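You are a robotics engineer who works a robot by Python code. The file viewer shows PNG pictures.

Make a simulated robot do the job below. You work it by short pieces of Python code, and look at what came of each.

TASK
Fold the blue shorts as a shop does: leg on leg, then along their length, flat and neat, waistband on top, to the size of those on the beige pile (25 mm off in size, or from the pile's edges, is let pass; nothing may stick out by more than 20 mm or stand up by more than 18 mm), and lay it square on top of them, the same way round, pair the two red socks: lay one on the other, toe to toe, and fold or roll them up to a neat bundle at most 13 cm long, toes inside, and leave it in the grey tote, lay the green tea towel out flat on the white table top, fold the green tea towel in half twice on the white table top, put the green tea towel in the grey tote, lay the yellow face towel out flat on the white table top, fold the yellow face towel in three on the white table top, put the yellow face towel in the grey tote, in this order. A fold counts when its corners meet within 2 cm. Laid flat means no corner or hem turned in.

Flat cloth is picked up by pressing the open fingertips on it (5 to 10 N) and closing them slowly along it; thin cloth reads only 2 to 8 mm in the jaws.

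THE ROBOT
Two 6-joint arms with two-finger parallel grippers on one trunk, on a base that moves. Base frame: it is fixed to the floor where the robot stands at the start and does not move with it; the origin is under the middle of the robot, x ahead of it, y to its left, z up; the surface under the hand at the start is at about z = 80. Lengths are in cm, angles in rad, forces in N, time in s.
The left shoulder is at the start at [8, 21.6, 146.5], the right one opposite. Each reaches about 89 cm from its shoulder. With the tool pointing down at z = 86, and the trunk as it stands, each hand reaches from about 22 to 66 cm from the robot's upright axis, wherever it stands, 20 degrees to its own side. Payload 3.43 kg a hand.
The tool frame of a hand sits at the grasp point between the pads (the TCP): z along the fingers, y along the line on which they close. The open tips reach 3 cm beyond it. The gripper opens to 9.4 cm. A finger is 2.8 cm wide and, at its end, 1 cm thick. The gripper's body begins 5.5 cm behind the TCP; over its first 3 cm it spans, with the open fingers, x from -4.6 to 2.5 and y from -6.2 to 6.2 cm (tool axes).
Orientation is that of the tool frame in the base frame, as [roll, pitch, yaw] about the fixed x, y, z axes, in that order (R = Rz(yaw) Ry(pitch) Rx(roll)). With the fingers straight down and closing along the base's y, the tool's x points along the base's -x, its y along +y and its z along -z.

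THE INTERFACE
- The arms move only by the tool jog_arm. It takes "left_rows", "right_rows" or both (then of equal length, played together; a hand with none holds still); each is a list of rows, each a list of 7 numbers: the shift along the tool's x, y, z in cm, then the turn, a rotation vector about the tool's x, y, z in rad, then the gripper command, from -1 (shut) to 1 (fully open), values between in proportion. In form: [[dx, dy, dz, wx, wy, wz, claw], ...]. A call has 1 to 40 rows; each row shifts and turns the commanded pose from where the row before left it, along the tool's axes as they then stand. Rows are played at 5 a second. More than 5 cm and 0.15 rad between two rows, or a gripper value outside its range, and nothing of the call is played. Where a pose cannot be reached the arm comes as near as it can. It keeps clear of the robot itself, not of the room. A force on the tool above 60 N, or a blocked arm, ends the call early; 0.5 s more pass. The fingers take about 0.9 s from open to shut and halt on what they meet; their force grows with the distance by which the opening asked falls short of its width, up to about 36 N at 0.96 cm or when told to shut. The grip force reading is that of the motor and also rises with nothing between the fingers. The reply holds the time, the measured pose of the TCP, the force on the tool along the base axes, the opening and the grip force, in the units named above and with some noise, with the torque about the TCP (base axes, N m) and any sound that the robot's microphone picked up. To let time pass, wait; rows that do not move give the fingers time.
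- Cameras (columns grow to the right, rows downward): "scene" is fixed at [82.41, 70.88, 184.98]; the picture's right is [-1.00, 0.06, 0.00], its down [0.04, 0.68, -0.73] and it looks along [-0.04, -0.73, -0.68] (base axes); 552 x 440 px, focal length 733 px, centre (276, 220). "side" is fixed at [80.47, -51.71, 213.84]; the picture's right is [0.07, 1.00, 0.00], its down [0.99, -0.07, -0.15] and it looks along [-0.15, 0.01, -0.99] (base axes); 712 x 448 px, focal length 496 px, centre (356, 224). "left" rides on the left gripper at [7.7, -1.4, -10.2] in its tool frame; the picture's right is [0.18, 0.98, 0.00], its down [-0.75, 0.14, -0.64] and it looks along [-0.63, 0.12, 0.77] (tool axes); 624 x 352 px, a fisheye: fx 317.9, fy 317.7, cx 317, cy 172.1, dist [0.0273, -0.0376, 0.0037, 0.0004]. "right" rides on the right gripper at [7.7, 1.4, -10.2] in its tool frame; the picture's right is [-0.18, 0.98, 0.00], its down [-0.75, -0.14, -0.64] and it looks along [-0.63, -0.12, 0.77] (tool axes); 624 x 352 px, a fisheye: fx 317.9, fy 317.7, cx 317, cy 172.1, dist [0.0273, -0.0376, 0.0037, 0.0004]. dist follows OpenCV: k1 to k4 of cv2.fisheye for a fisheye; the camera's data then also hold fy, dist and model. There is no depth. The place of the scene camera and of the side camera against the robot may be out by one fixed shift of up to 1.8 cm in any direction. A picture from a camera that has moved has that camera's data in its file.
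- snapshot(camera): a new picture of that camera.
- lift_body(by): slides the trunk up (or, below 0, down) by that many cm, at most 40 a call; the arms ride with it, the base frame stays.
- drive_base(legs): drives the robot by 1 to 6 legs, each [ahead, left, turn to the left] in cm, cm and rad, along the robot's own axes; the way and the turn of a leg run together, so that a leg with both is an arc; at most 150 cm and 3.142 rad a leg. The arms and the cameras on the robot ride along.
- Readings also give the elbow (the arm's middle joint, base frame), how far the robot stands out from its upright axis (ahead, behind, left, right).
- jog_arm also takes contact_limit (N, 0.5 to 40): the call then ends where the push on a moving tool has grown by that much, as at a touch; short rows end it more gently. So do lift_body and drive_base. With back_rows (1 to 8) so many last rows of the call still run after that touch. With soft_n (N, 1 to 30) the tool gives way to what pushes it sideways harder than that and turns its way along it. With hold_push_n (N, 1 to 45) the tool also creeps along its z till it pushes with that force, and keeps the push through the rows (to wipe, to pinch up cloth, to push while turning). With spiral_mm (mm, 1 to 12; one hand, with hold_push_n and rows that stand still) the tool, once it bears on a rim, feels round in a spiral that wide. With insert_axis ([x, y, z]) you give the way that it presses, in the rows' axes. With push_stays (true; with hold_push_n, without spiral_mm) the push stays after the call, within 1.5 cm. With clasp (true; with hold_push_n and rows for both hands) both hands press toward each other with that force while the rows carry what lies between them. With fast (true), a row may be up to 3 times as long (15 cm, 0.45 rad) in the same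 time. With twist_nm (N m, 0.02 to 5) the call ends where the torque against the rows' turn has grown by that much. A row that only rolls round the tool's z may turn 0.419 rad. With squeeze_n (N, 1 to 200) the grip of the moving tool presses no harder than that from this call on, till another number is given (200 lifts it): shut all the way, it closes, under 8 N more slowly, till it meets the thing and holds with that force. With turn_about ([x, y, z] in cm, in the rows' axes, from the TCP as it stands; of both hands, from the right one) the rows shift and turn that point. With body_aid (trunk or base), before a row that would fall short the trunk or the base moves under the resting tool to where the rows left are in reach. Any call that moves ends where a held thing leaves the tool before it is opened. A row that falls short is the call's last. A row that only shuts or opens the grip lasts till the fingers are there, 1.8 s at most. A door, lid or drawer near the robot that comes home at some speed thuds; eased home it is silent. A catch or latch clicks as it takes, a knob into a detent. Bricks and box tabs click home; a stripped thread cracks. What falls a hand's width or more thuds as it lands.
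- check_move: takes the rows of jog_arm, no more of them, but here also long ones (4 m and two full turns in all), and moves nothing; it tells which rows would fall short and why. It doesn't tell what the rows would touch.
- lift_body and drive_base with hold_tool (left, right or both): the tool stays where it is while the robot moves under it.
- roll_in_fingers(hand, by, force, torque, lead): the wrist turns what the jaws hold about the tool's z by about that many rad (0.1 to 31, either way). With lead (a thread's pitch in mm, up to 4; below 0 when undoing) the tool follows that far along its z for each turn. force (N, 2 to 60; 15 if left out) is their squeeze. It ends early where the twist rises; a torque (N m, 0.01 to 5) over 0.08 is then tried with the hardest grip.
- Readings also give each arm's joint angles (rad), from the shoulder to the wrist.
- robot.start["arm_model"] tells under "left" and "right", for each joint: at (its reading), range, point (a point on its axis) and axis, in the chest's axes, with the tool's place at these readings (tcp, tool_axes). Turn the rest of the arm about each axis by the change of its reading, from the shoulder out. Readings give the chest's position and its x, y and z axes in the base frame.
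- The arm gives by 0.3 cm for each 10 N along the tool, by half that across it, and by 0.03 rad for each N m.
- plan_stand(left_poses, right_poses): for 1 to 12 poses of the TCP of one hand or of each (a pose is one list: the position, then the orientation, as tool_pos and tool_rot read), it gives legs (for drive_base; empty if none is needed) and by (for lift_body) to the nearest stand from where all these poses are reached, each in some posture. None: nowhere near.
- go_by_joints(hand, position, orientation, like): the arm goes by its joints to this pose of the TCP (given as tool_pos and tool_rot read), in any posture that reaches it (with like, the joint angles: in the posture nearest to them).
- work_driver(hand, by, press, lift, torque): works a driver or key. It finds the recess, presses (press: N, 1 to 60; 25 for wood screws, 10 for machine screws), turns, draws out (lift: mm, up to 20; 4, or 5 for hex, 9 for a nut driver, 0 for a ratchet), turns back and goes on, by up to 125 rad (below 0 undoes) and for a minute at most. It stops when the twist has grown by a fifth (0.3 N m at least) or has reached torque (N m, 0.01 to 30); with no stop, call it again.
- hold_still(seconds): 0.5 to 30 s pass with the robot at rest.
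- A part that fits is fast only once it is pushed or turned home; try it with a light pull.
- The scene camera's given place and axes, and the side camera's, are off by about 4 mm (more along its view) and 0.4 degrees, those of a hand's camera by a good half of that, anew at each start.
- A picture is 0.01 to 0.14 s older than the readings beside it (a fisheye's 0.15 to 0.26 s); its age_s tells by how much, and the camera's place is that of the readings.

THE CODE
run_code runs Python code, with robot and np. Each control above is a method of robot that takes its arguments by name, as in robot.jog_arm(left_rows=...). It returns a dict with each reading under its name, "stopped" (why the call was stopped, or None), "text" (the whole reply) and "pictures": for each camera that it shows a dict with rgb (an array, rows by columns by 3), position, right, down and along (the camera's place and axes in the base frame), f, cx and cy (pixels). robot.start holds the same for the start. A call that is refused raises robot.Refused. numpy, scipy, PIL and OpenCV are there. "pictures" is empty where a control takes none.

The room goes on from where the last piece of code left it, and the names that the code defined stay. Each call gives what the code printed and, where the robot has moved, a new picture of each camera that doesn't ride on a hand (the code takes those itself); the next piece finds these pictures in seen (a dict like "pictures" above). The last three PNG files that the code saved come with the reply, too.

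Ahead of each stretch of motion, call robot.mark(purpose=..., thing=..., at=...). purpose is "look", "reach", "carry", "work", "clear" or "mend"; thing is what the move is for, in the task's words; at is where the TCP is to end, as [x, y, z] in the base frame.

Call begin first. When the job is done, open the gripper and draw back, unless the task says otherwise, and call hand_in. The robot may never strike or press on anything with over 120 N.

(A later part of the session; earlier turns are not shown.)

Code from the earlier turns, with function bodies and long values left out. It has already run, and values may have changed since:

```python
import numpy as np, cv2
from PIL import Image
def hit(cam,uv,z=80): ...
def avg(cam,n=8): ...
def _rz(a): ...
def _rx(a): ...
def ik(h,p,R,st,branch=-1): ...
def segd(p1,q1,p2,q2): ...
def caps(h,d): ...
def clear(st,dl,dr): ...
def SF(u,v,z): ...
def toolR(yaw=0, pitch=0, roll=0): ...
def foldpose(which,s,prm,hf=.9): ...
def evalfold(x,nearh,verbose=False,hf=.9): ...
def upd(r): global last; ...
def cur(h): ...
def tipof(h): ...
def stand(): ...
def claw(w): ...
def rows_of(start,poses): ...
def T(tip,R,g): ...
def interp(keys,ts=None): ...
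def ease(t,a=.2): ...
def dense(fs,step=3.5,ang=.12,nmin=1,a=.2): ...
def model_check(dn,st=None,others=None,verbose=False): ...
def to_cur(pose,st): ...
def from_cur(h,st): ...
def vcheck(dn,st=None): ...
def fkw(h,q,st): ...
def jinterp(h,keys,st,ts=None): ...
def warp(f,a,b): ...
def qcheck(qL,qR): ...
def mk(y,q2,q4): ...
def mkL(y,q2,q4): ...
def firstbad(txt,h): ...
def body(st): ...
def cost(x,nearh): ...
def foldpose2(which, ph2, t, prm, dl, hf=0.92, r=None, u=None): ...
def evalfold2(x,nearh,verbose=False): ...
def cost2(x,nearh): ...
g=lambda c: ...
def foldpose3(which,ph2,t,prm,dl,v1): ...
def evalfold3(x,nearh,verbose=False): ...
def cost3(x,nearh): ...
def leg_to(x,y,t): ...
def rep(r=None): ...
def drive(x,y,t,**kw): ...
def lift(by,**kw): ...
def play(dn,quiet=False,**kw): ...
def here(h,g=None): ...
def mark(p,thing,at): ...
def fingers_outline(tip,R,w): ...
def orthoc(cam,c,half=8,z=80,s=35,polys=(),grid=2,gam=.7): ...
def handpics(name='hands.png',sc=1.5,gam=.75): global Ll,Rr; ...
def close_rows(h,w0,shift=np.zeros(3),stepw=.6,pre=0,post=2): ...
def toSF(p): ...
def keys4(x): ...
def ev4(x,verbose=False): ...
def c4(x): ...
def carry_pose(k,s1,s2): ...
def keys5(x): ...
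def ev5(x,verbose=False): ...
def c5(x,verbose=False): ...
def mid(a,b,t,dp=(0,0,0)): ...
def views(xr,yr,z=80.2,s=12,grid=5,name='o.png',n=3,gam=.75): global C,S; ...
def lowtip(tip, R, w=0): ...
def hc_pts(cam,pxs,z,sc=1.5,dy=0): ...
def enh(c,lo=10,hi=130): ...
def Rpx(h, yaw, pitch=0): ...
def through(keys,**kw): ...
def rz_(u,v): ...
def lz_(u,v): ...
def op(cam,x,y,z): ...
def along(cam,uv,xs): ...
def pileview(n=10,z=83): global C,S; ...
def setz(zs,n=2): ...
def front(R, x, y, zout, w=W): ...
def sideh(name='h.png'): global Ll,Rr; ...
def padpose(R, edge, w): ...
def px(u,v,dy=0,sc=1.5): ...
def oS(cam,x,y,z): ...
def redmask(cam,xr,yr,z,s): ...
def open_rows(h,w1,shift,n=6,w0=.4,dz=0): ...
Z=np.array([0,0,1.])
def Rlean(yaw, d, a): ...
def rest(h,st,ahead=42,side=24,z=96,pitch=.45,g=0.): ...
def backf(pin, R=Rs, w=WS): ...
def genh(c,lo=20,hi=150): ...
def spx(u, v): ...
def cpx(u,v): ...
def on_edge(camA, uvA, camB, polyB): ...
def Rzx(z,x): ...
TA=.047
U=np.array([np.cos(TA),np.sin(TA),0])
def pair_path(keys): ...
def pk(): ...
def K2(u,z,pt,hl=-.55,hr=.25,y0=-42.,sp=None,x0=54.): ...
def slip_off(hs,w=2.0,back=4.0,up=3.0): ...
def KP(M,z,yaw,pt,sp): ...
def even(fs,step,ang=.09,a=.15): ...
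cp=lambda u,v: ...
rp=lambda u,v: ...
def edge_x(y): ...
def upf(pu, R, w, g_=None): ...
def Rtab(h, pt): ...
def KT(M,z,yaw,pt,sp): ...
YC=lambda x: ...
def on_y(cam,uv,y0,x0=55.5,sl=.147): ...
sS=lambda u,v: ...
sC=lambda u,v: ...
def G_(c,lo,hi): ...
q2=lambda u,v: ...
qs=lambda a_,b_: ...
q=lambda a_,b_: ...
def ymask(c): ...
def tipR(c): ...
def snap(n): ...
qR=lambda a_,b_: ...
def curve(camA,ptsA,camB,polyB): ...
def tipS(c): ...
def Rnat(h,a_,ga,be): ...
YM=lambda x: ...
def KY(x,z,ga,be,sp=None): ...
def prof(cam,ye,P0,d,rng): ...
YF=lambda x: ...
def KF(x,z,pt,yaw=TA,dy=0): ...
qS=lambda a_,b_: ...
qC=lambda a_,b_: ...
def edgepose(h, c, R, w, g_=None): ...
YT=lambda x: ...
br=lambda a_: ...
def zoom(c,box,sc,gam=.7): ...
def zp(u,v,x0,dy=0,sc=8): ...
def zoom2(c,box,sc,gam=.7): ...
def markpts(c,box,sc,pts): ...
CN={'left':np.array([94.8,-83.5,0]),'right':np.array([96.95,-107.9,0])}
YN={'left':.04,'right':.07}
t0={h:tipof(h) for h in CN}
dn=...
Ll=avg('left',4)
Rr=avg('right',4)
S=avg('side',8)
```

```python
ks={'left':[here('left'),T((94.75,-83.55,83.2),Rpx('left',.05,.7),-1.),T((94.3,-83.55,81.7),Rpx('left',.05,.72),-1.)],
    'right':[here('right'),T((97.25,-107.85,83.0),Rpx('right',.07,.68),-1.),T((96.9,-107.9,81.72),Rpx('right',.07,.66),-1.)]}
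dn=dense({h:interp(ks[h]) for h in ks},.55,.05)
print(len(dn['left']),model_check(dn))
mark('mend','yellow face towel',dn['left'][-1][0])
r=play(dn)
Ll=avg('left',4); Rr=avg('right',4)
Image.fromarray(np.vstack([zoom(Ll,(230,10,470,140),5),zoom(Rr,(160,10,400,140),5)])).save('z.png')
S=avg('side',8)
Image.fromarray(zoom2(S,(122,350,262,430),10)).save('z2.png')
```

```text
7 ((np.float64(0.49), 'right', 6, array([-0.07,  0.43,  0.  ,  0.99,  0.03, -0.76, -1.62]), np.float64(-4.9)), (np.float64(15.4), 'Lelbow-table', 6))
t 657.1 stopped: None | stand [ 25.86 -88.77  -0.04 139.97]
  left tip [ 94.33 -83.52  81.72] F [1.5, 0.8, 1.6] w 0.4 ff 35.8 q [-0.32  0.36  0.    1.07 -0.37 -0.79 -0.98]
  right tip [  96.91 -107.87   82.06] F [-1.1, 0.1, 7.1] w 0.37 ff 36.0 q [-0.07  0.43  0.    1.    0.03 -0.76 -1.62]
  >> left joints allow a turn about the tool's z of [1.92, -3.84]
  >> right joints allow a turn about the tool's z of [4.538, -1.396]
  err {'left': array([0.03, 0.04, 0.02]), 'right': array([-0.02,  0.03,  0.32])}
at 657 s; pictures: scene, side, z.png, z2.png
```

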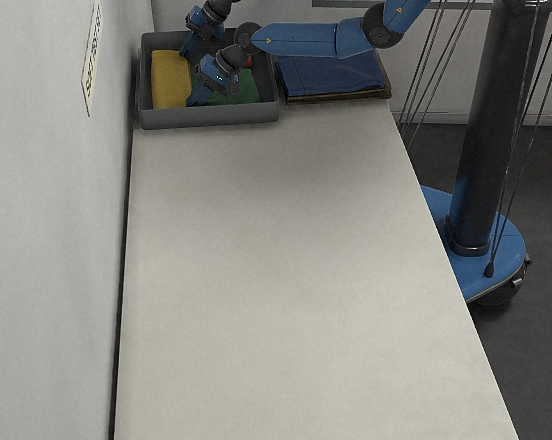

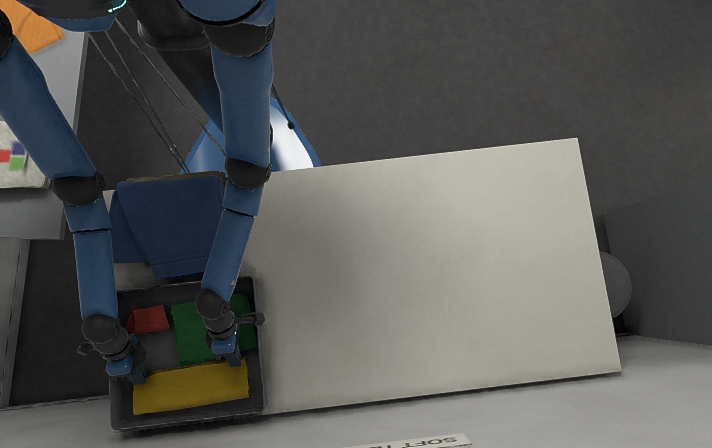

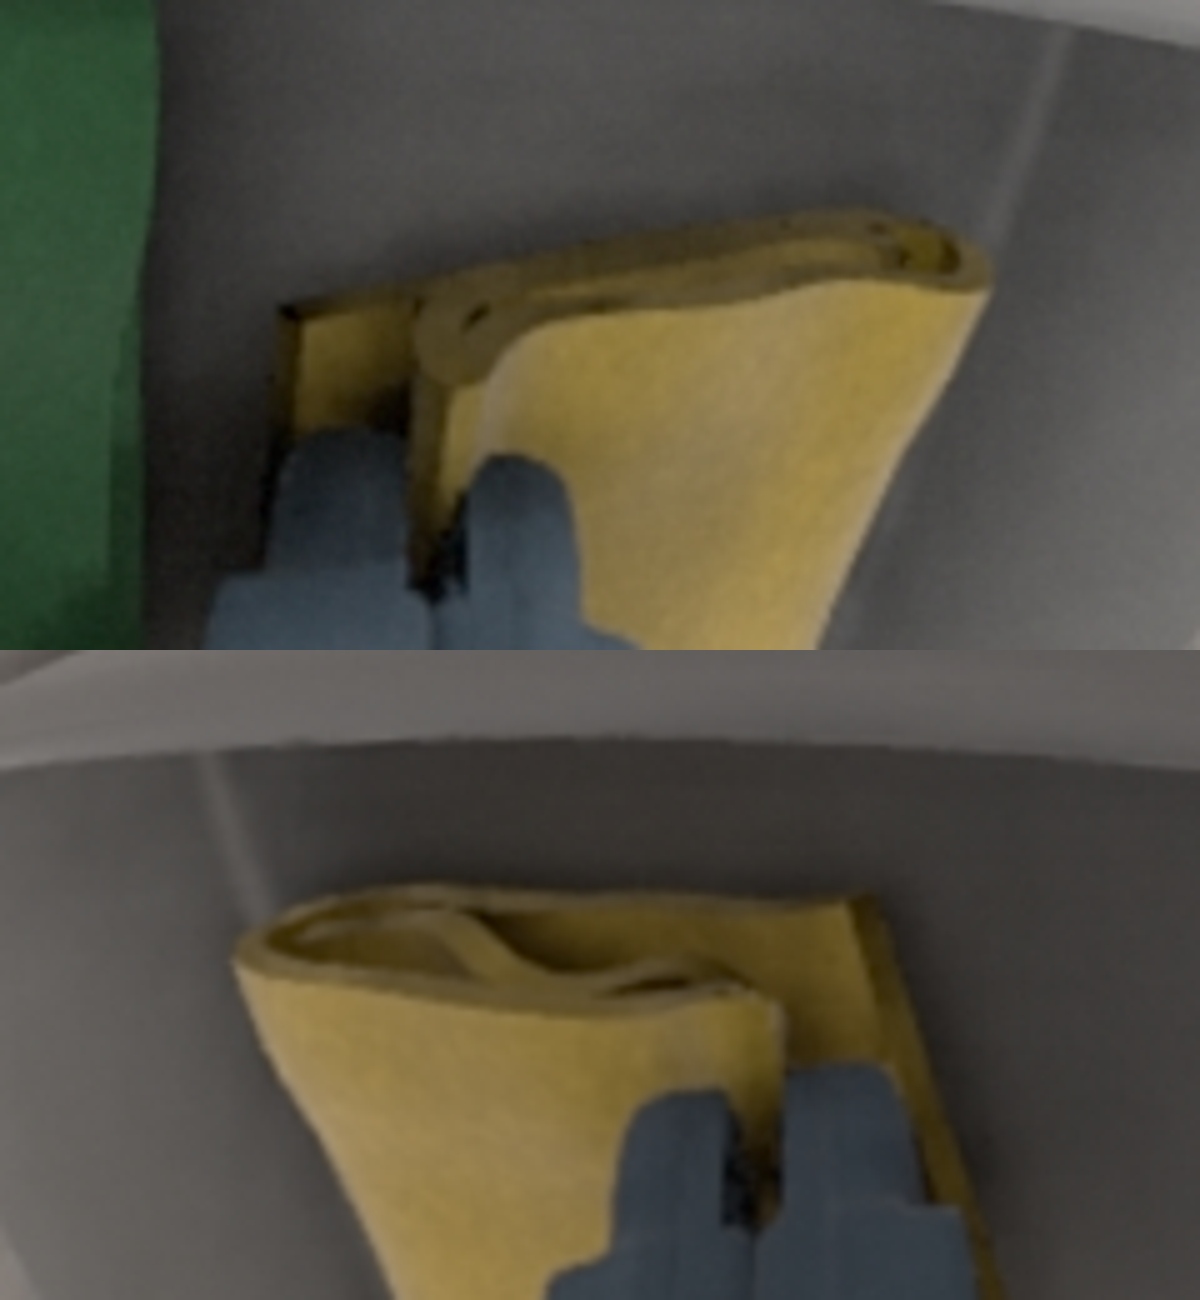

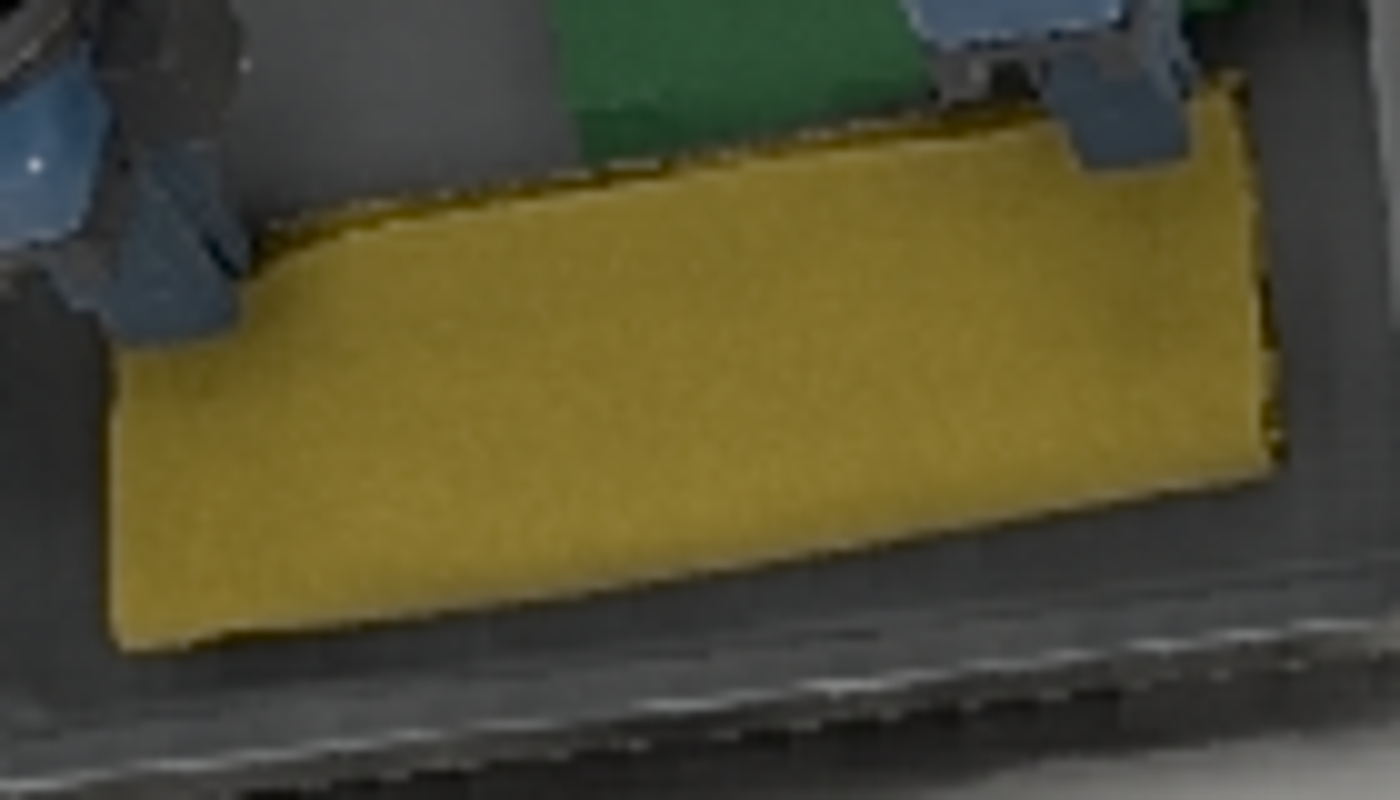

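```python
dn={}
for h,u0 in (('left',.75),('right',1.0)):
    p,R=cur(h); p1=p+Z*u0-U*.1; w=2.0
    dn[h]=[(p+Z*u0*.6-U*.05,R,claw(1.0)),(p1,R,claw(w)),(p1,R,claw(w)),(p1,R,claw(w)),(p1-U*.7+Z*.15,R,claw(w)),(p1-U*1.6+Z*.8,R,claw(w)),(p1-U*2.4+Z*2.0,R,claw(w)),(p1-U*2.8+Z*3.2,R,claw(w))]
print(model_check(dn))
mark('clear','yellow face towel',dn['left'][-1][0])
r=play(dn)
Ll=avg('left',6); Rr=avg('right',6)
Image.fromarray(np.vstack([zoom(Ll,(230,0,470,110),5),zoom(Rr,(160,0,400,110),5)])).save('z.png')
S=avg('side',8)
Image.fromarray(zoom2(S,(122,345,262,430),10)).save('z2.png')
```

```text
((np.float64(0.55), 'right', 0, array([-0.07,  0.42,  0.  ,  1.03,  0.03, -0.79, -1.62]), np.float64(-5.5)), (np.float64(13.9), 'Lelbow-table', 7))
t 659.2 stopped: None | stand [ 25.93 -88.81  -0.04 139.97]
  left tip [ 91.49 -83.68  85.61] F [1.3, -0.4, -0.8] w 2.0 ff 0.0 q [-0.35  0.26  0.    1.35 -0.34 -0.96 -1.03]
  right tip [  93.96 -107.99   85.9 ] F [-0.8, -0.6, -0.2] w 1.98 ff 0.0 q [-0.07  0.31  0.    1.31  0.03 -0.96 -1.61]
  >> left joints allow a turn about the tool's z of [1.92, -4.014]
  >> right joints allow a turn about the tool's z of [4.538, -1.396]
  err {'left': array([ 0.06, -0.01, -0.06]), 'right': array([-0.02,  0.02, -0.34])}
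at 659 s; pictures: scene, side, z.png, z2.png
```

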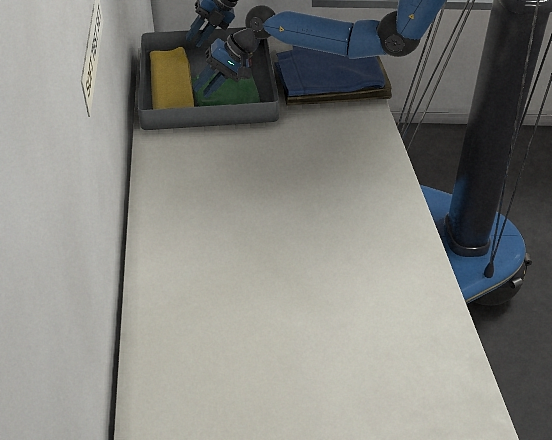

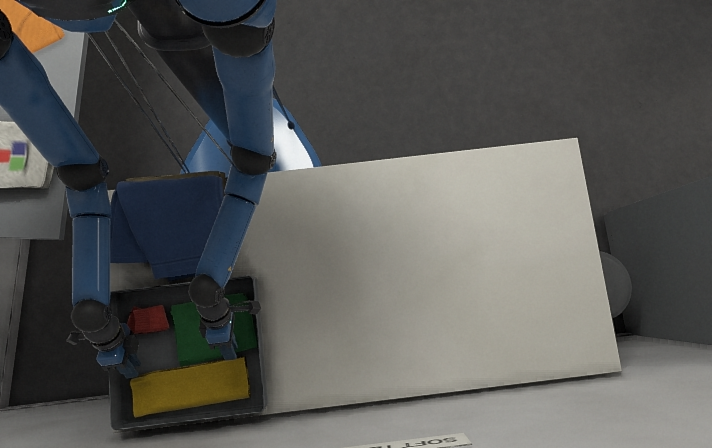

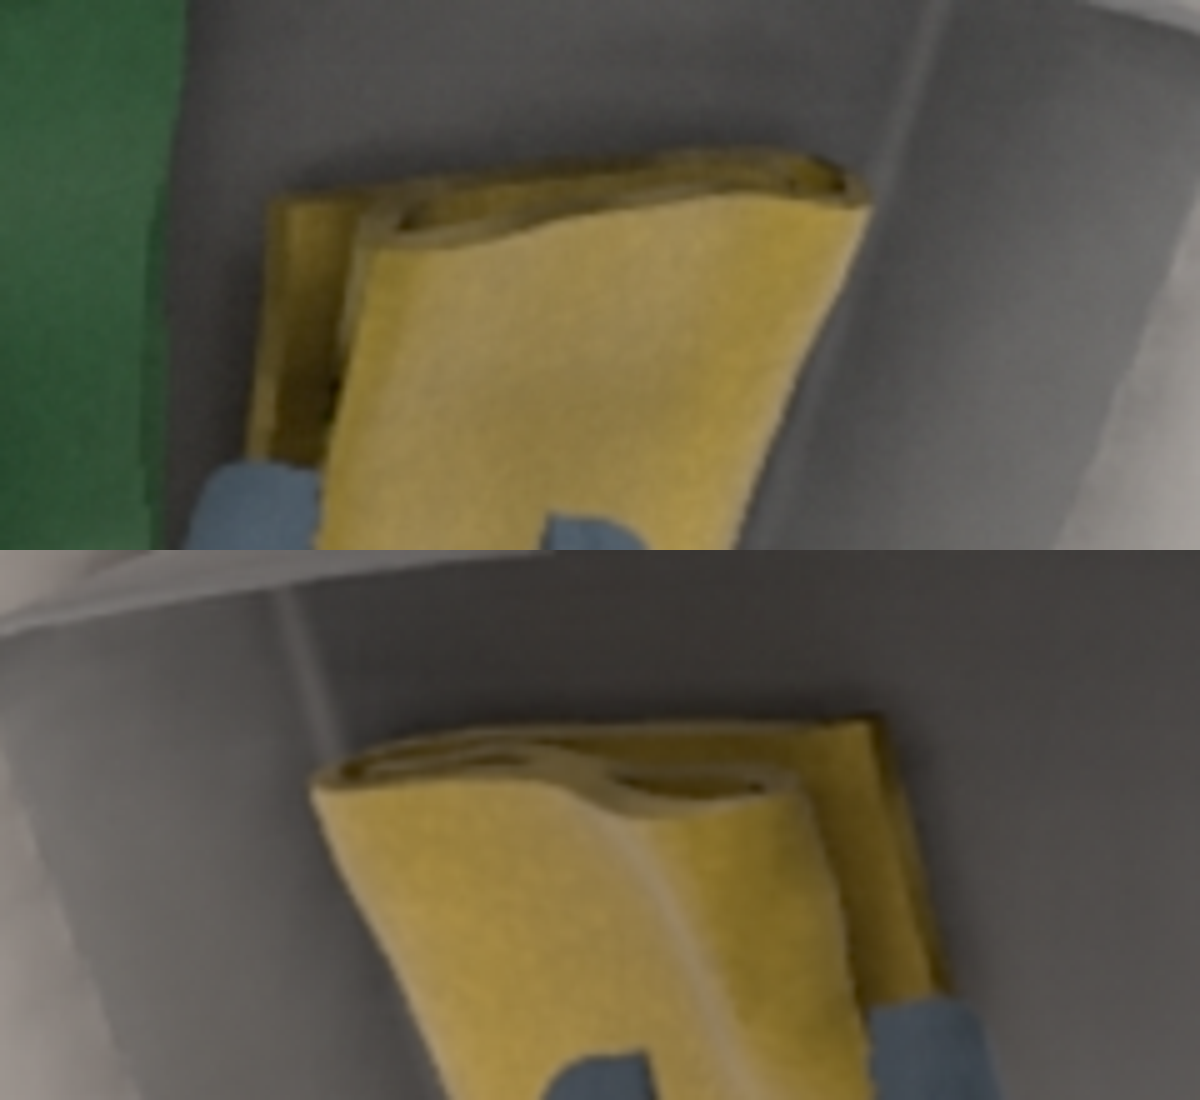

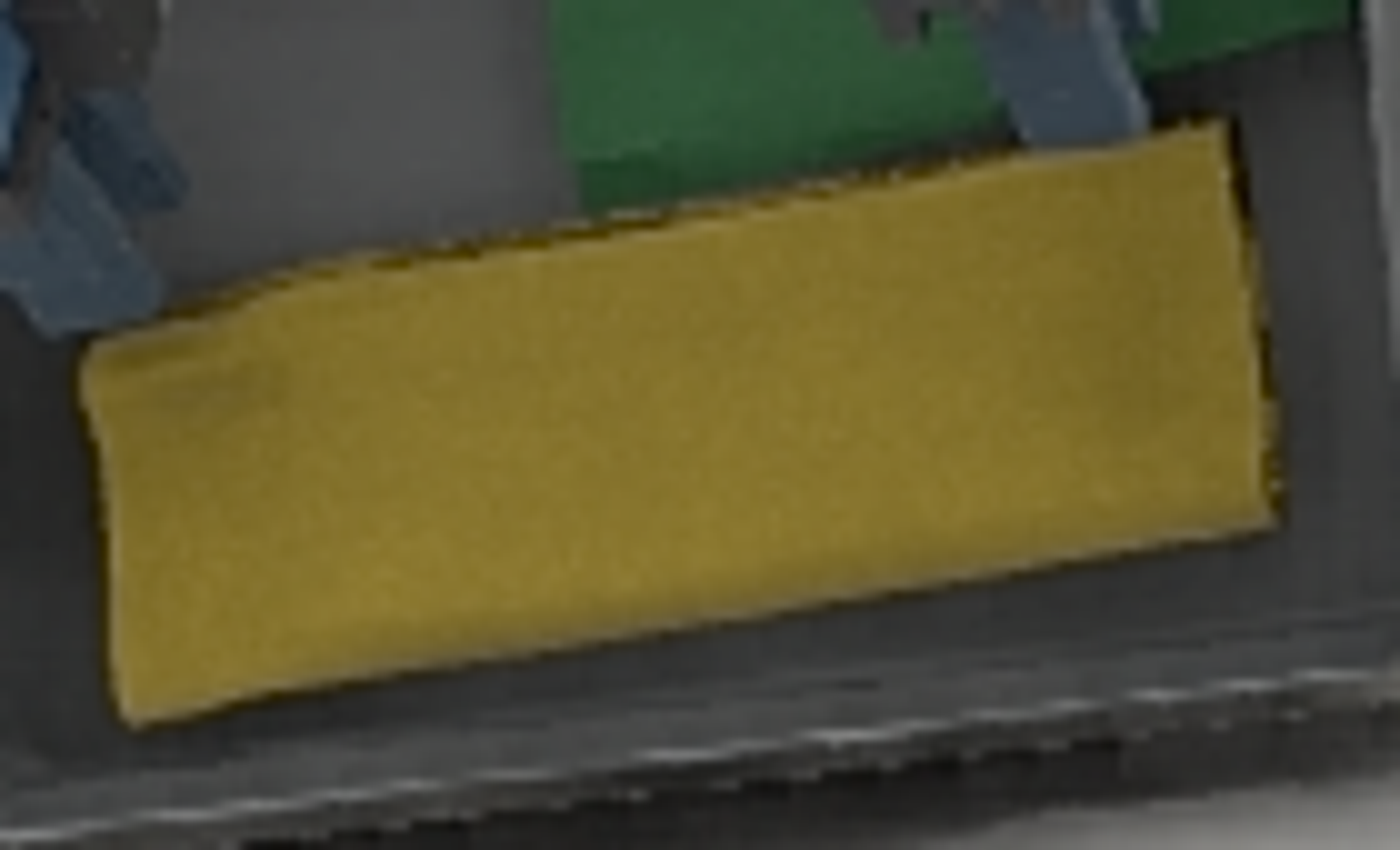

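```python
C=avg('scene',10)
Image.fromarray(zoom2(C,(140,38,210,115),12)).save('z2.png')
zs=(80.7,81.1,81.5,81.9,82.3,82.7,83.1)
for nm,c,uv in [('L hem',Ll,(230+278/5,205/5)),('L far',Ll,(230+870/5,200/5)),('L nose fr',Ll,(230+360/5,215/5)),('L nose top',Ll,(230+375/5,248/5)),('L flap tip',Ll,(230+795/5,183/5)),
                ('R hem',Rr,(160+876/5,170/5)),('R far',Rr,(160+313/5,238/5)),('R nose fr',Rr,(160+802/5,235/5)),('R flap tip',Rr,(160+360/5,222/5)),('R hump',Rr,(160+640/5,268/5)),
                ('S Rnose',S,(122+8.8,345+34.8)),('S Lnose',S,(122+122.5,345+12.2)),('S Lfar',S,(122+127.5,345+52.3)),('S Rfar',S,(122+12.8,345+72.5))]:
    uv=(uv[0]-.4,uv[1]-.4)
    print(nm,[hit(c,uv,z).round(2).tolist() for z in zs])
Image.fromarray(np.vstack([zoom(Ll,(270,20,420,65),9),zoom(Rr,(205,20,355,65),9)])).save('z.png')
```

```text
L hem [[92.7, -81.39, 80.7], [92.37, -81.24, 81.1], [92.05, -81.1, 81.5], [91.72, -80.96, 81.9], [91.39, -80.81, 82.3], [91.06, -80.67, 82.7], [90.74, -80.53, 83.1]]
L far [[105.12, -81.17, 80.7], [104.43, -81.03, 81.1], [103.75, -80.89, 81.5], [103.07, -80.76, 81.9], [102.38, -80.62, 82.3], [101.7, -80.48, 82.7], [101.01, -80.34, 83.1]]
L nose fr [[93.97, -81.55, 80.7], [93.61, -81.4, 81.1], [93.24, -81.25, 81.5], [92.88, -81.1, 81.9], [92.52, -80.96, 82.3], [92.15, -80.81, 82.7], [91.79, -80.66, 83.1]]
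L nose top [[94.33, -81.99, 80.7], [93.95, -81.83, 81.1], [93.58, -81.67, 81.5], [93.21, -81.51, 81.9], [92.83, -81.35, 82.3], [92.46, -81.19, 82.7], [92.08, -81.03, 83.1]]
L flap tip [[102.74, -80.96, 80.7], [102.13, -80.83, 81.1], [101.51, -80.7, 81.5], [100.9, -80.57, 81.9], [100.28, -80.44, 82.3], [99.67, -80.3, 82.7], [99.05, -80.17, 83.1]]
R hem [[96.25, -110.46, 80.7], [95.96, -110.62, 81.1], [95.66, -110.78, 81.5], [95.36, -110.94, 81.9], [95.06, -111.1, 82.3], [94.77, -111.26, 82.7], [94.47, -111.41, 83.1]]
R far [[108.18, -108.49, 80.7], [107.56, -108.71, 81.1], [106.94, -108.92, 81.5], [106.32, -109.13, 81.9], [105.7, -109.34, 82.3], [105.08, -109.56, 82.7], [104.46, -109.77, 83.1]]
R nose fr [[97.51, -109.47, 80.7], [97.18, -109.65, 81.1], [96.84, -109.84, 81.5], [96.51, -110.02, 81.9], [96.18, -110.21, 82.3], [95.85, -110.4, 82.7], [95.52, -110.58, 83.1]]
R flap tip [[106.68, -108.88, 80.7], [106.11, -109.09, 81.1], [105.53, -109.29, 81.5], [104.95, -109.49, 81.9], [104.37, -109.69, 82.3], [103.79, -109.89, 82.7], [103.21, -110.09, 83.1]]
R hump [[100.45, -108.65, 80.7], [100.04, -108.86, 81.1], [99.63, -109.07, 81.5], [99.22, -109.28, 81.9], [98.81, -109.48, 82.3], [98.4, -109.69, 82.7], [97.99, -109.9, 83.1]]
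S Rnose [[96.83, -111.45, 80.7], [96.78, -111.27, 81.1], [96.74, -111.09, 81.5], [96.69, -110.91, 81.9], [96.64, -110.73, 82.3], [96.59, -110.55, 82.7], [96.54, -110.37, 83.1]]
S Lnose [[93.14, -81.85, 80.7], [93.11, -81.76, 81.1], [93.07, -81.67, 81.5], [93.03, -81.58, 81.9], [92.99, -81.48, 82.3], [92.95, -81.39, 82.7], [92.92, -81.3, 83.1]]
S Lfar [[103.28, -80.9, 80.7], [103.21, -80.81, 81.1], [103.15, -80.73, 81.5], [103.08, -80.64, 81.9], [103.01, -80.55, 82.3], [102.94, -80.46, 82.7], [102.87, -80.37, 83.1]]
S Rfar [[106.26, -110.42, 80.7], [106.18, -110.24, 81.1], [106.1, -110.07, 81.5], [106.03, -109.89, 81.9], [105.95, -109.72, 82.3], [105.87, -109.54, 82.7], [105.79, -109.36, 83.1]]
at 659 s; pictures: z2.png, z.png
```

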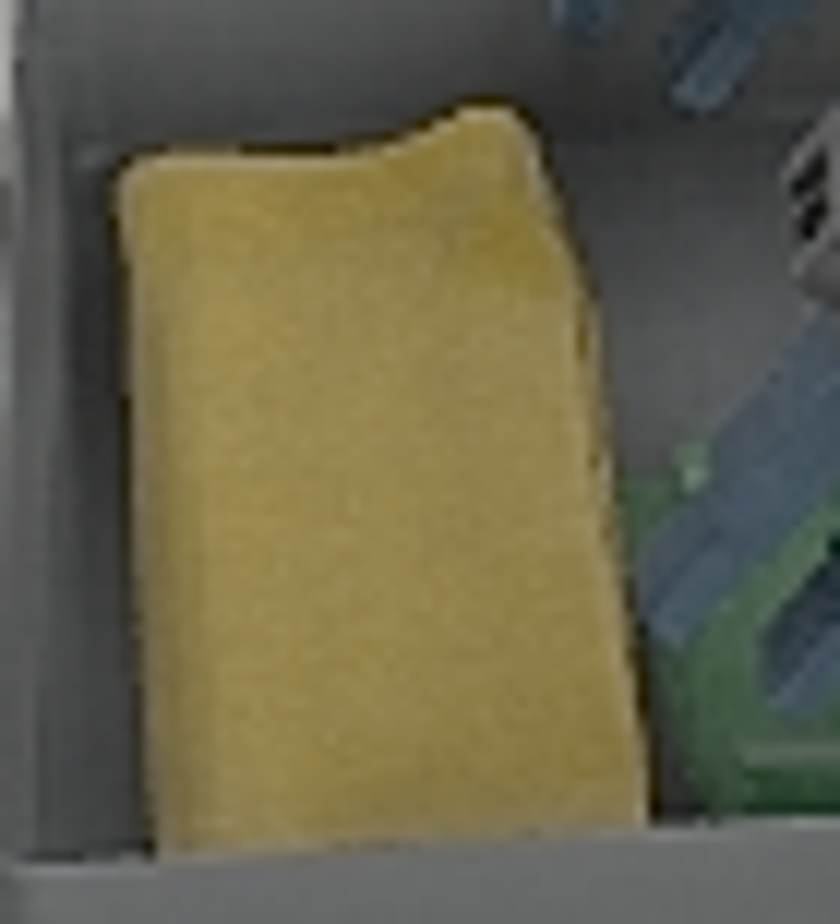

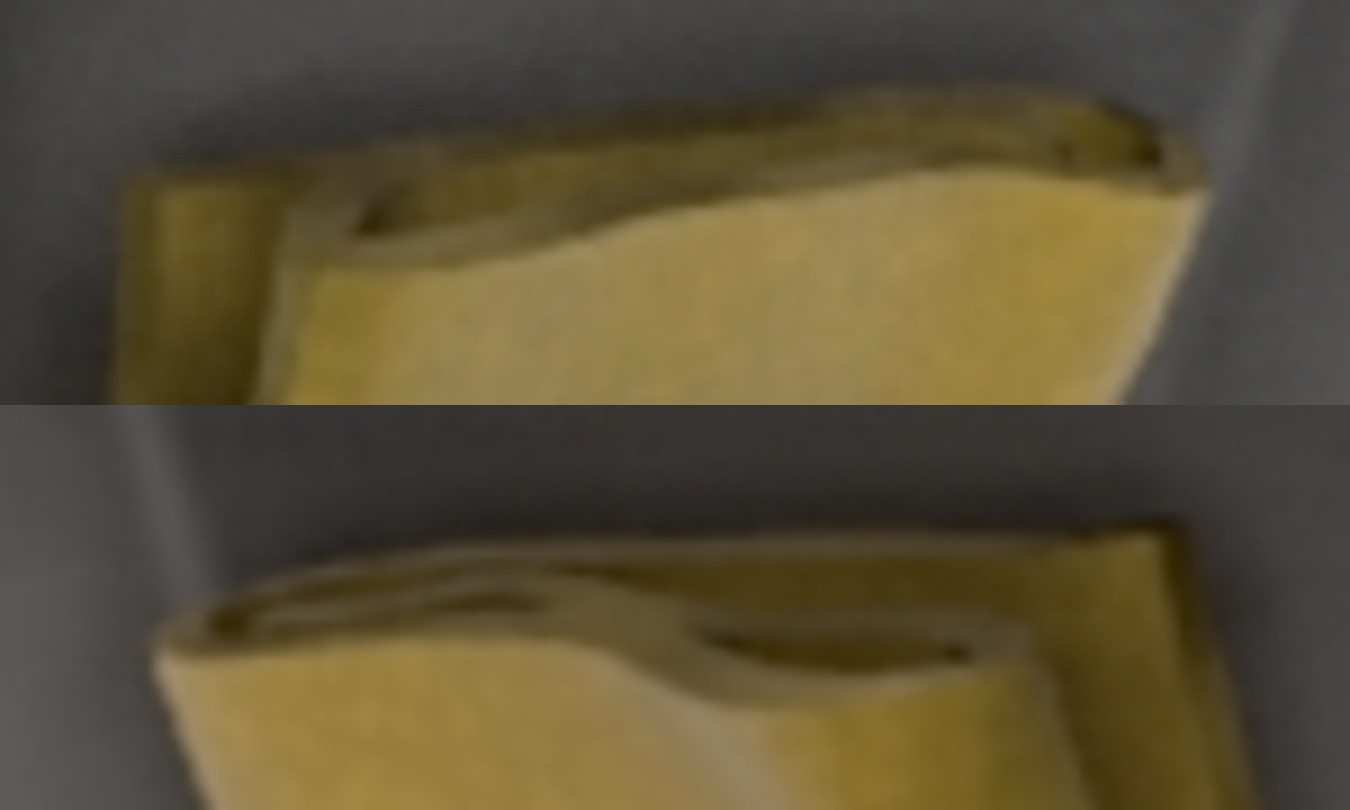

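```python
CP={'left':np.array([94.2,-83.1,0]),'right':np.array([97.9,-108.5,0])}
RP={'left':Rpx('left',.05,.68),'right':Rpx('right',.09,.64)}
dn=dense({h:interp([here(h),edgepose(h,CP[h]+[-1.2,0,84.7],RP[h],2.0),edgepose(h,CP[h]+[.2,0,83.6],RP[h],2.0)]) for h in CP},1.4,.06)
d2={h:[edgepose(h,CP[h]+[x_,0,z_],RP[h],2.0) for x_,z_ in ((.2,82.9),(.05,82.3),(-.15,81.8),(-.28,81.45),(-.3,81.2),(-.3,81.15),(-.3,81.15),(-.3,81.15))] for h in CP}
print(len(dn['left']),model_check({h:dn[h]+d2[h] for h in CP}))
mark('work','yellow face towel',d2['left'][-1][0])
r=play(dn)
if not r['stopped']: r=play(d2,contact_limit=12)
Ll=avg('left',3); Rr=avg('right',3)
Image.fromarray(np.vstack([zoom(Ll,(190,10,450,140),5),zoom(Rr,(180,10,440,140),5)])).save('z.png')
```

```text
6 ((np.float64(0.34), 'right', 10, array([-0.06,  0.53,  0.  ,  0.86,  0.06, -0.75, -1.67]), np.float64(-3.4)), (np.float64(14.0), 'Lelbow-table', 0))
t 660.9 stopped: None | stand [ 25.93 -88.81  -0.04 139.97]
  left tip [ 95.74 -83.    84.74] F [0.0, 2.4, 2.5] w 2.0 ff 0.0 q [-0.3   0.4   0.    1.13 -0.31 -0.91 -1.06]
  right tip [  99.54 -108.39   84.68] F [-0.3, -0.4, 2.3] w 1.98 ff 0.1 q [-0.05  0.52  0.    0.95  0.06 -0.83 -1.66]
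  >> left joints allow a turn about the tool's z of [1.92, -4.014]
  >> right joints allow a turn about the tool's z of [4.538, -1.222]
  err {'left': array([-0.03,  0.02,  0.04]), 'right': array([ 0.04, -0.03,  0.03])}
t 662.8 stopped: None | stand [ 25.84 -88.79  -0.04 139.97]
  left tip [ 95.38 -83.06  82.48] F [0.7, 0.3, 6.2] w 1.96 ff 0.1 q [-0.3   0.4   0.    1.05 -0.33 -0.83 -1.04]
  right tip [  99.05 -108.38   82.54] F [1.3, -1.2, 7.5] w 1.91 ff 0.1 q [-0.06  0.52  0.    0.88  0.06 -0.76 -1.68]
  >> left_mean force [0.71, 0.3, 6.51]
  >> right_mean force [1.08, -1.05, 7.48]
  >> left joints allow a turn about the tool's z of [1.92, -4.014]
  >> right joints allow a turn about the tool's z of [4.538, -1.222]
  err {'left': array([ 0.11, -0.02,  0.22]), 'right': array([ 0.04, -0.01,  0.34])}
at 663 s; pictures: scene, side, z.png
```

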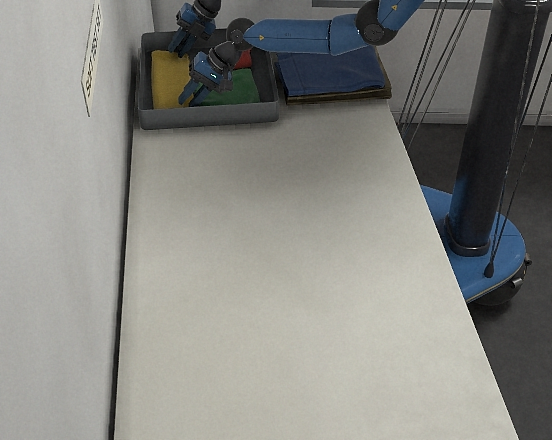

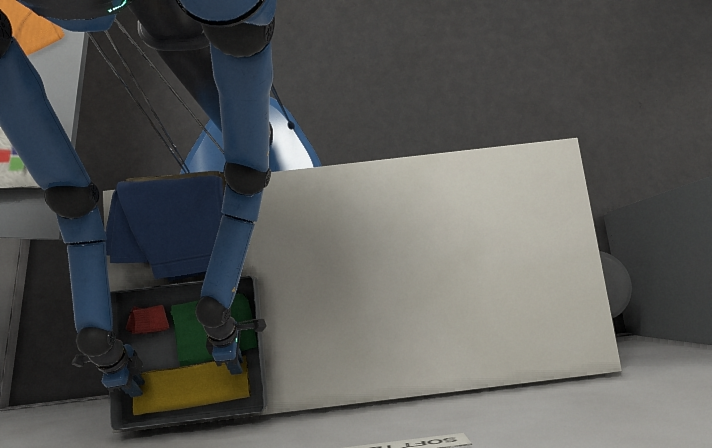

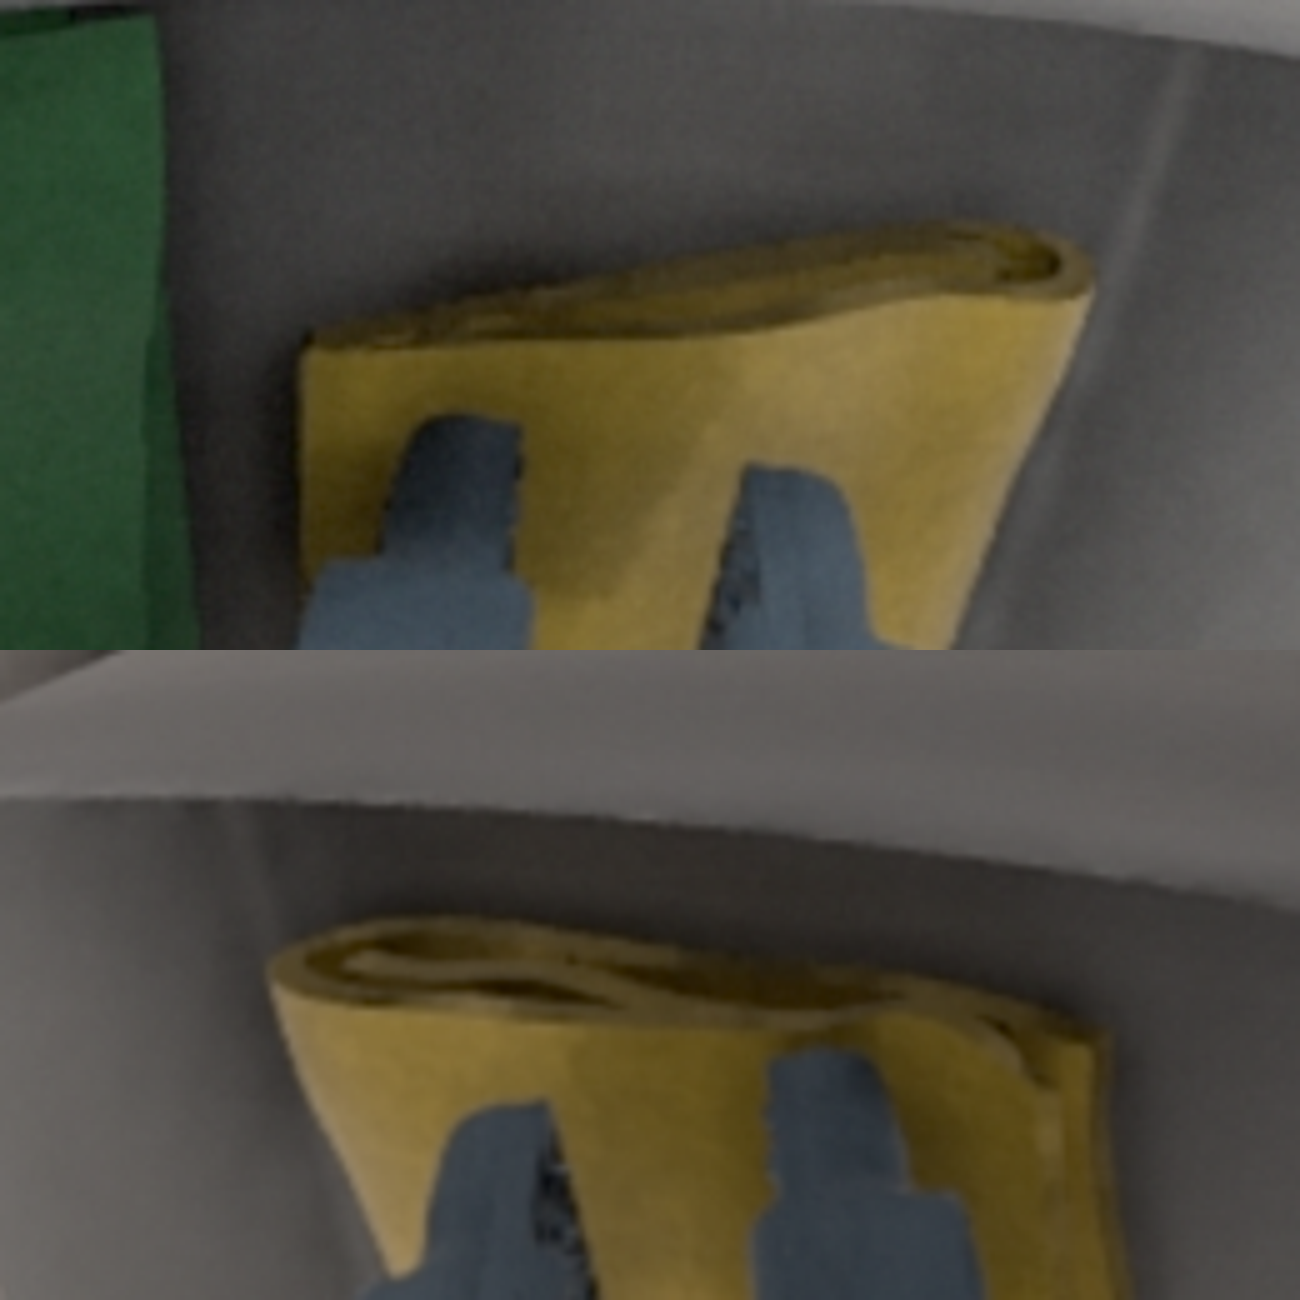

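```python
dn=dense({h:interp([here(h),edgepose(h,CP[h]+[-.35,0,83.2],RP[h],2.0),edgepose(h,CP[h]+[-2.0,0,85.4],RP[h],2.4)]) for h in CP},1.3,.06)
mark('clear','yellow face towel',dn['left'][-1][0])
r=play(dn)
Ll=avg('left',6); Rr=avg('right',6); S=avg('side',8); C=avg('scene',8)
Image.fromarray(np.vstack([zoom(Ll,(235,0,425,70),7),zoom(Rr,(205,0,395,70),7)])).save('z.png')
Image.fromarray(zoom2(S,(122,345,262,430),10)).save('z2.png')
Image.fromarray(zoom2(C,(140,38,210,115),12)).save('z3.png')
```

```text
t 664.3 stopped: None | stand [ 25.95 -88.81  -0.04 139.97]
  left tip [ 93.58 -83.06  86.37] F [0.6, 1.7, 0.8] w 2.4 ff 0.0 q [-0.31  0.33  0.    1.29 -0.29 -1.   -1.09]
  right tip [  97.39 -108.35   86.27] F [-0.6, -0.4, -0.1] w 2.38 ff 0.0 q [-0.06  0.44  0.    1.14  0.04 -0.95 -1.65]
  >> left joints allow a turn about the tool's z of [1.92, -4.014]
  >> right joints allow a turn about the tool's z of [4.538, -1.222]
  err {'left': array([-0.12, -0.03, -0.25]), 'right': array([-0.04,  0.02, -0.28])}
at 664 s; pictures: scene, side, z.png, z2.png, z3.png
```

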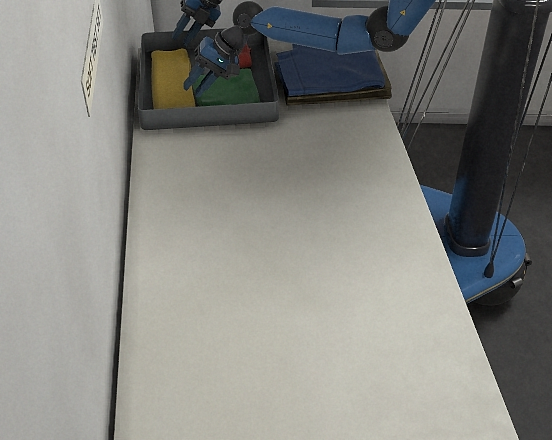

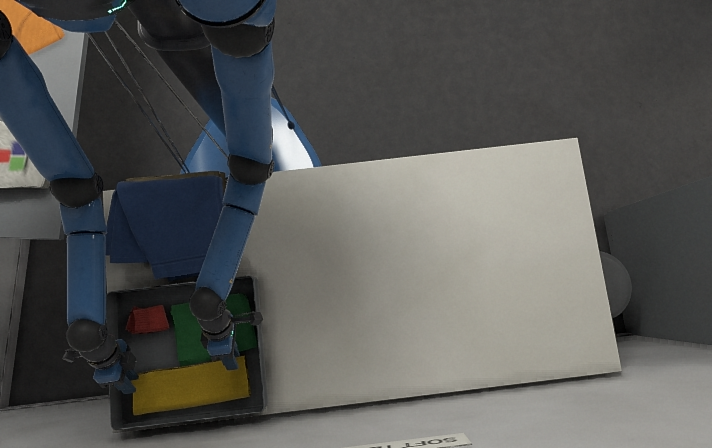

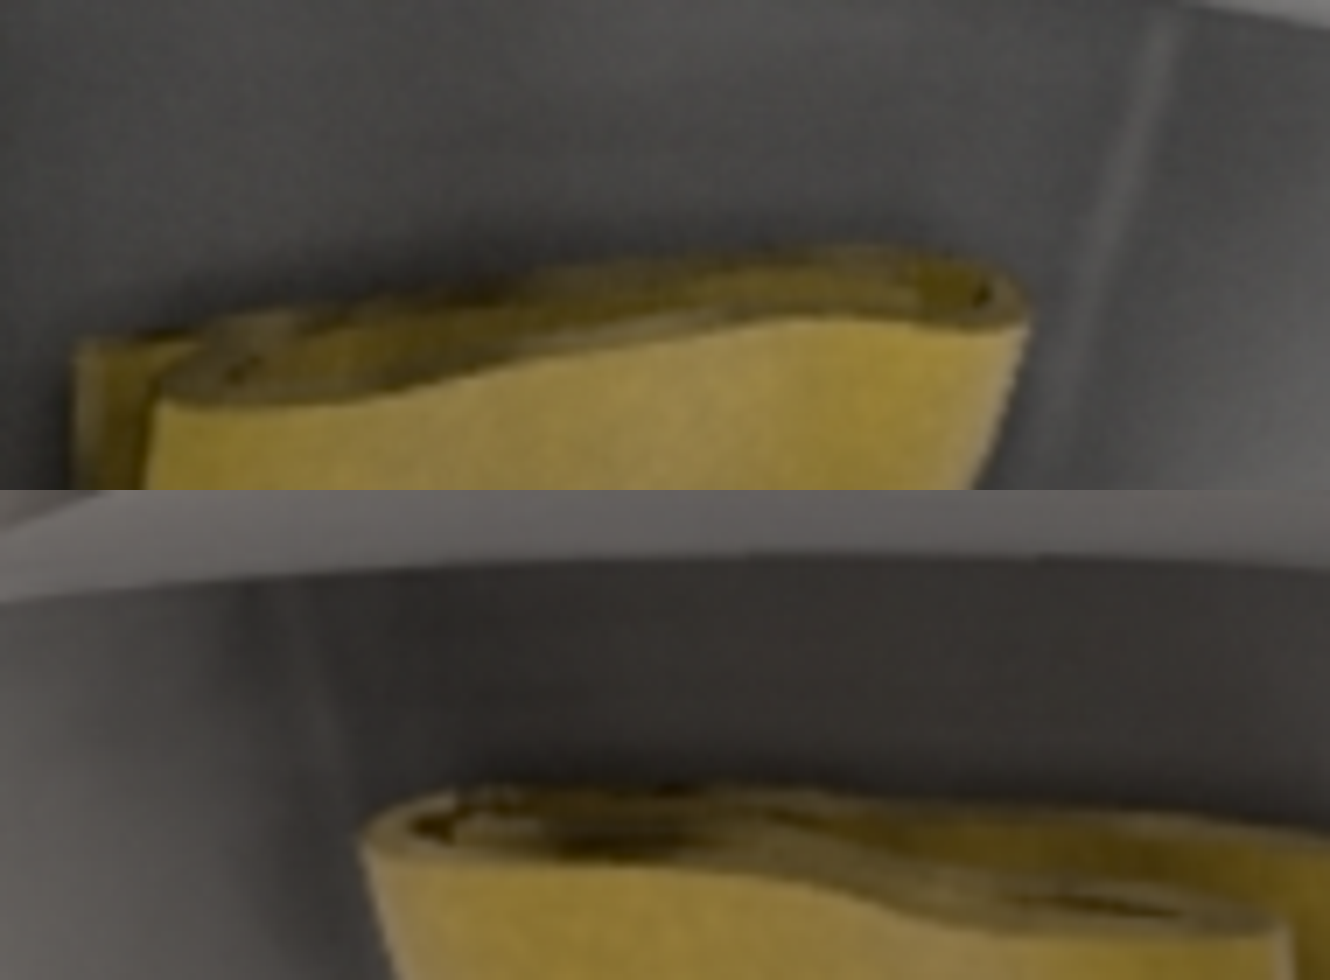

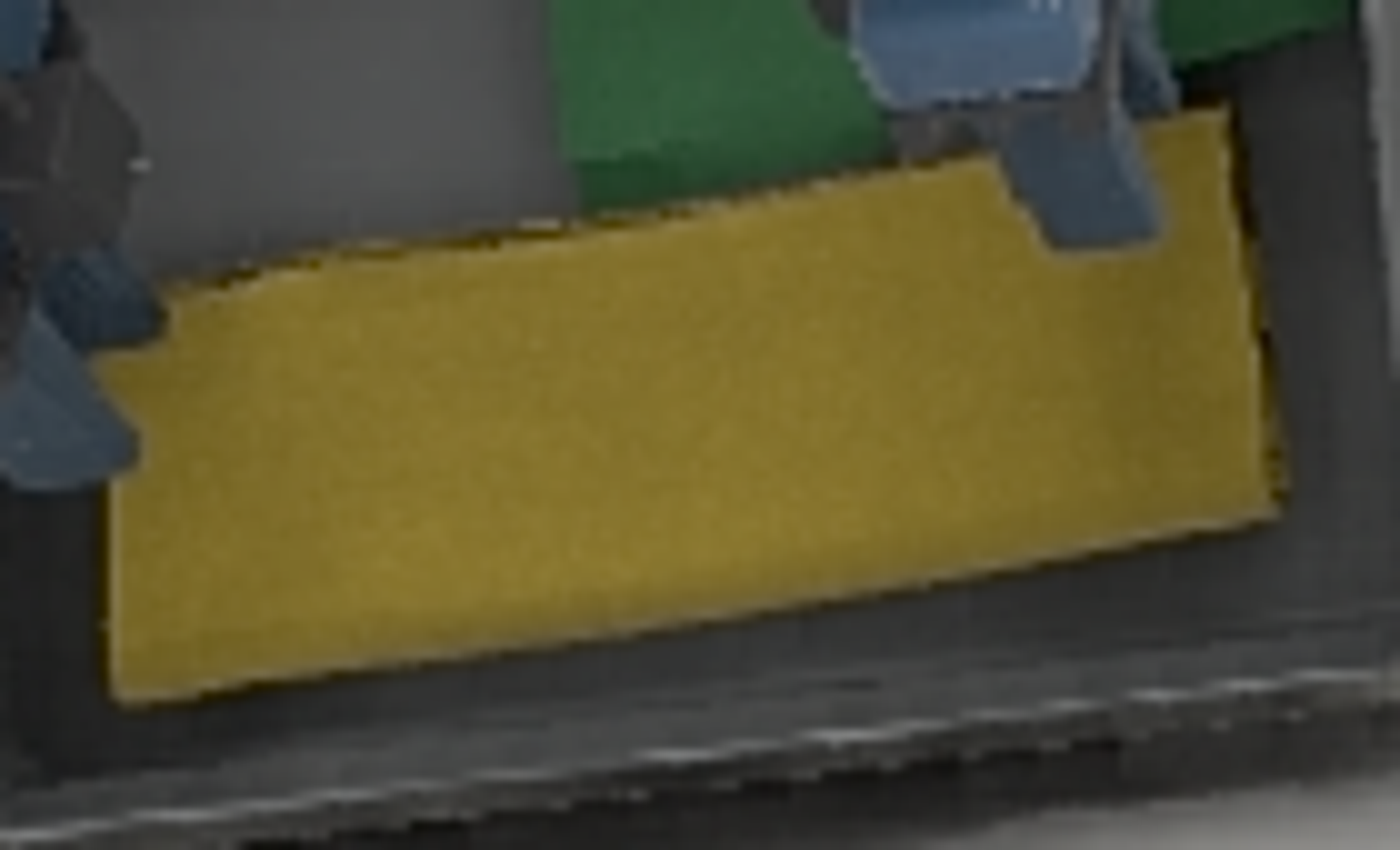

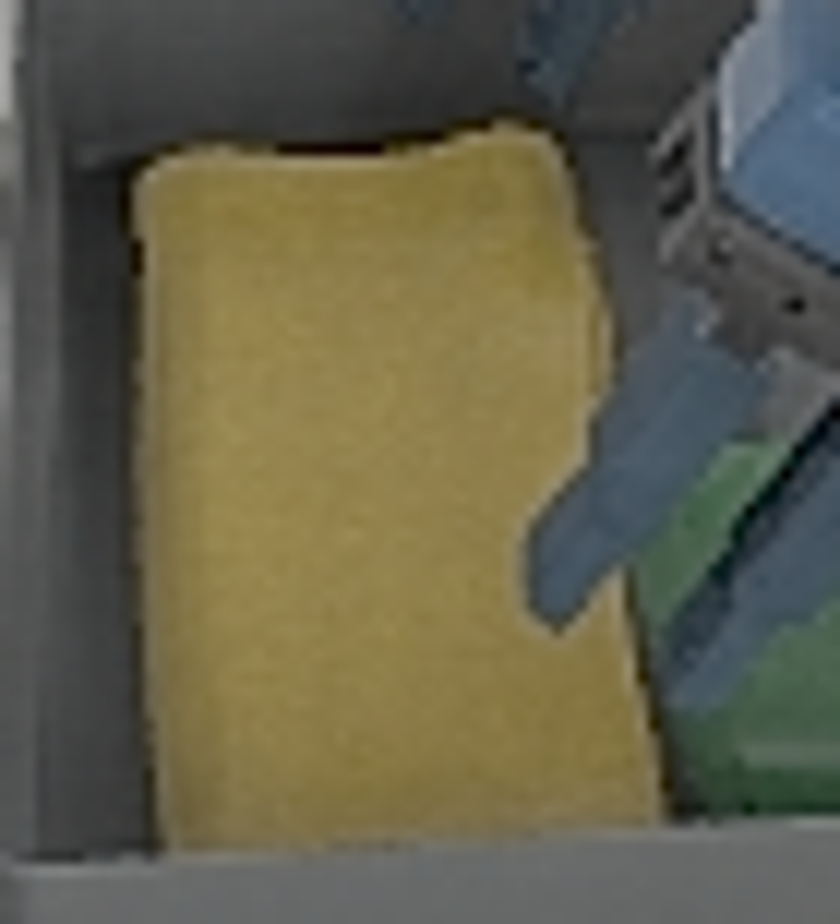

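```python
EN={'left':np.array([76,-66,104.]),'right':np.array([74,-114,104.])}
fs={}
for h in EN:
    t0=tipof(h)
    fs[h]=interp([here(h),T(t0+[-3.5,0,6],Rpx(h,TA,.72),claw(4.5)),T(EN[h],Rpx(h,TA,.85),1.)])
dn=dense(fs,3.2,.08,a=.25)
print(len(dn['left']),model_check(dn)); print(vcheck(dn)[:300])
mc=model_check(dn)
if mc[0][0]>0.1 and mc[1][0]>5:
    mark('clear','yellow face towel',dn['left'][-1][0])
    r=play(dn)
    views((40,112),(-120,-72),82,12,5,n=6)
```

```text
16 ((np.float64(0.15), 'right', 15, array([ 0.14, -0.22,  0.  ,  2.42,  0.17, -1.37, -1.76]), np.float64(-37.1)), (np.float64(7.5), 'Rfa-col', 15))
every row is in reach
t 668.1 stopped: None | stand [ 25.96 -88.8   -0.04 139.97]
  left tip [ 76.1  -66.03 104.04] F [0.0, -1.2, 2.1] w 9.17 ff 0.1 q [ 0.07 -0.21  0.    2.42 -0.01 -1.37 -1.56]
  right tip [  74.01 -114.09  103.88] F [0.5, -1.4, 0.8] w 9.17 ff 0.0 q [ 0.15 -0.22  0.    2.42  0.18 -1.36 -1.77]
  >> left joints allow a turn about the tool's z of [1.396, -4.538]
  >> right joints allow a turn about the tool's z of [4.712, -1.222]
  err {'left': array([ 0.11, -0.03,  0.06]), 'right': array([ 0.  , -0.09, -0.13])}
at 668 s; pictures: scene, side, o.png
```

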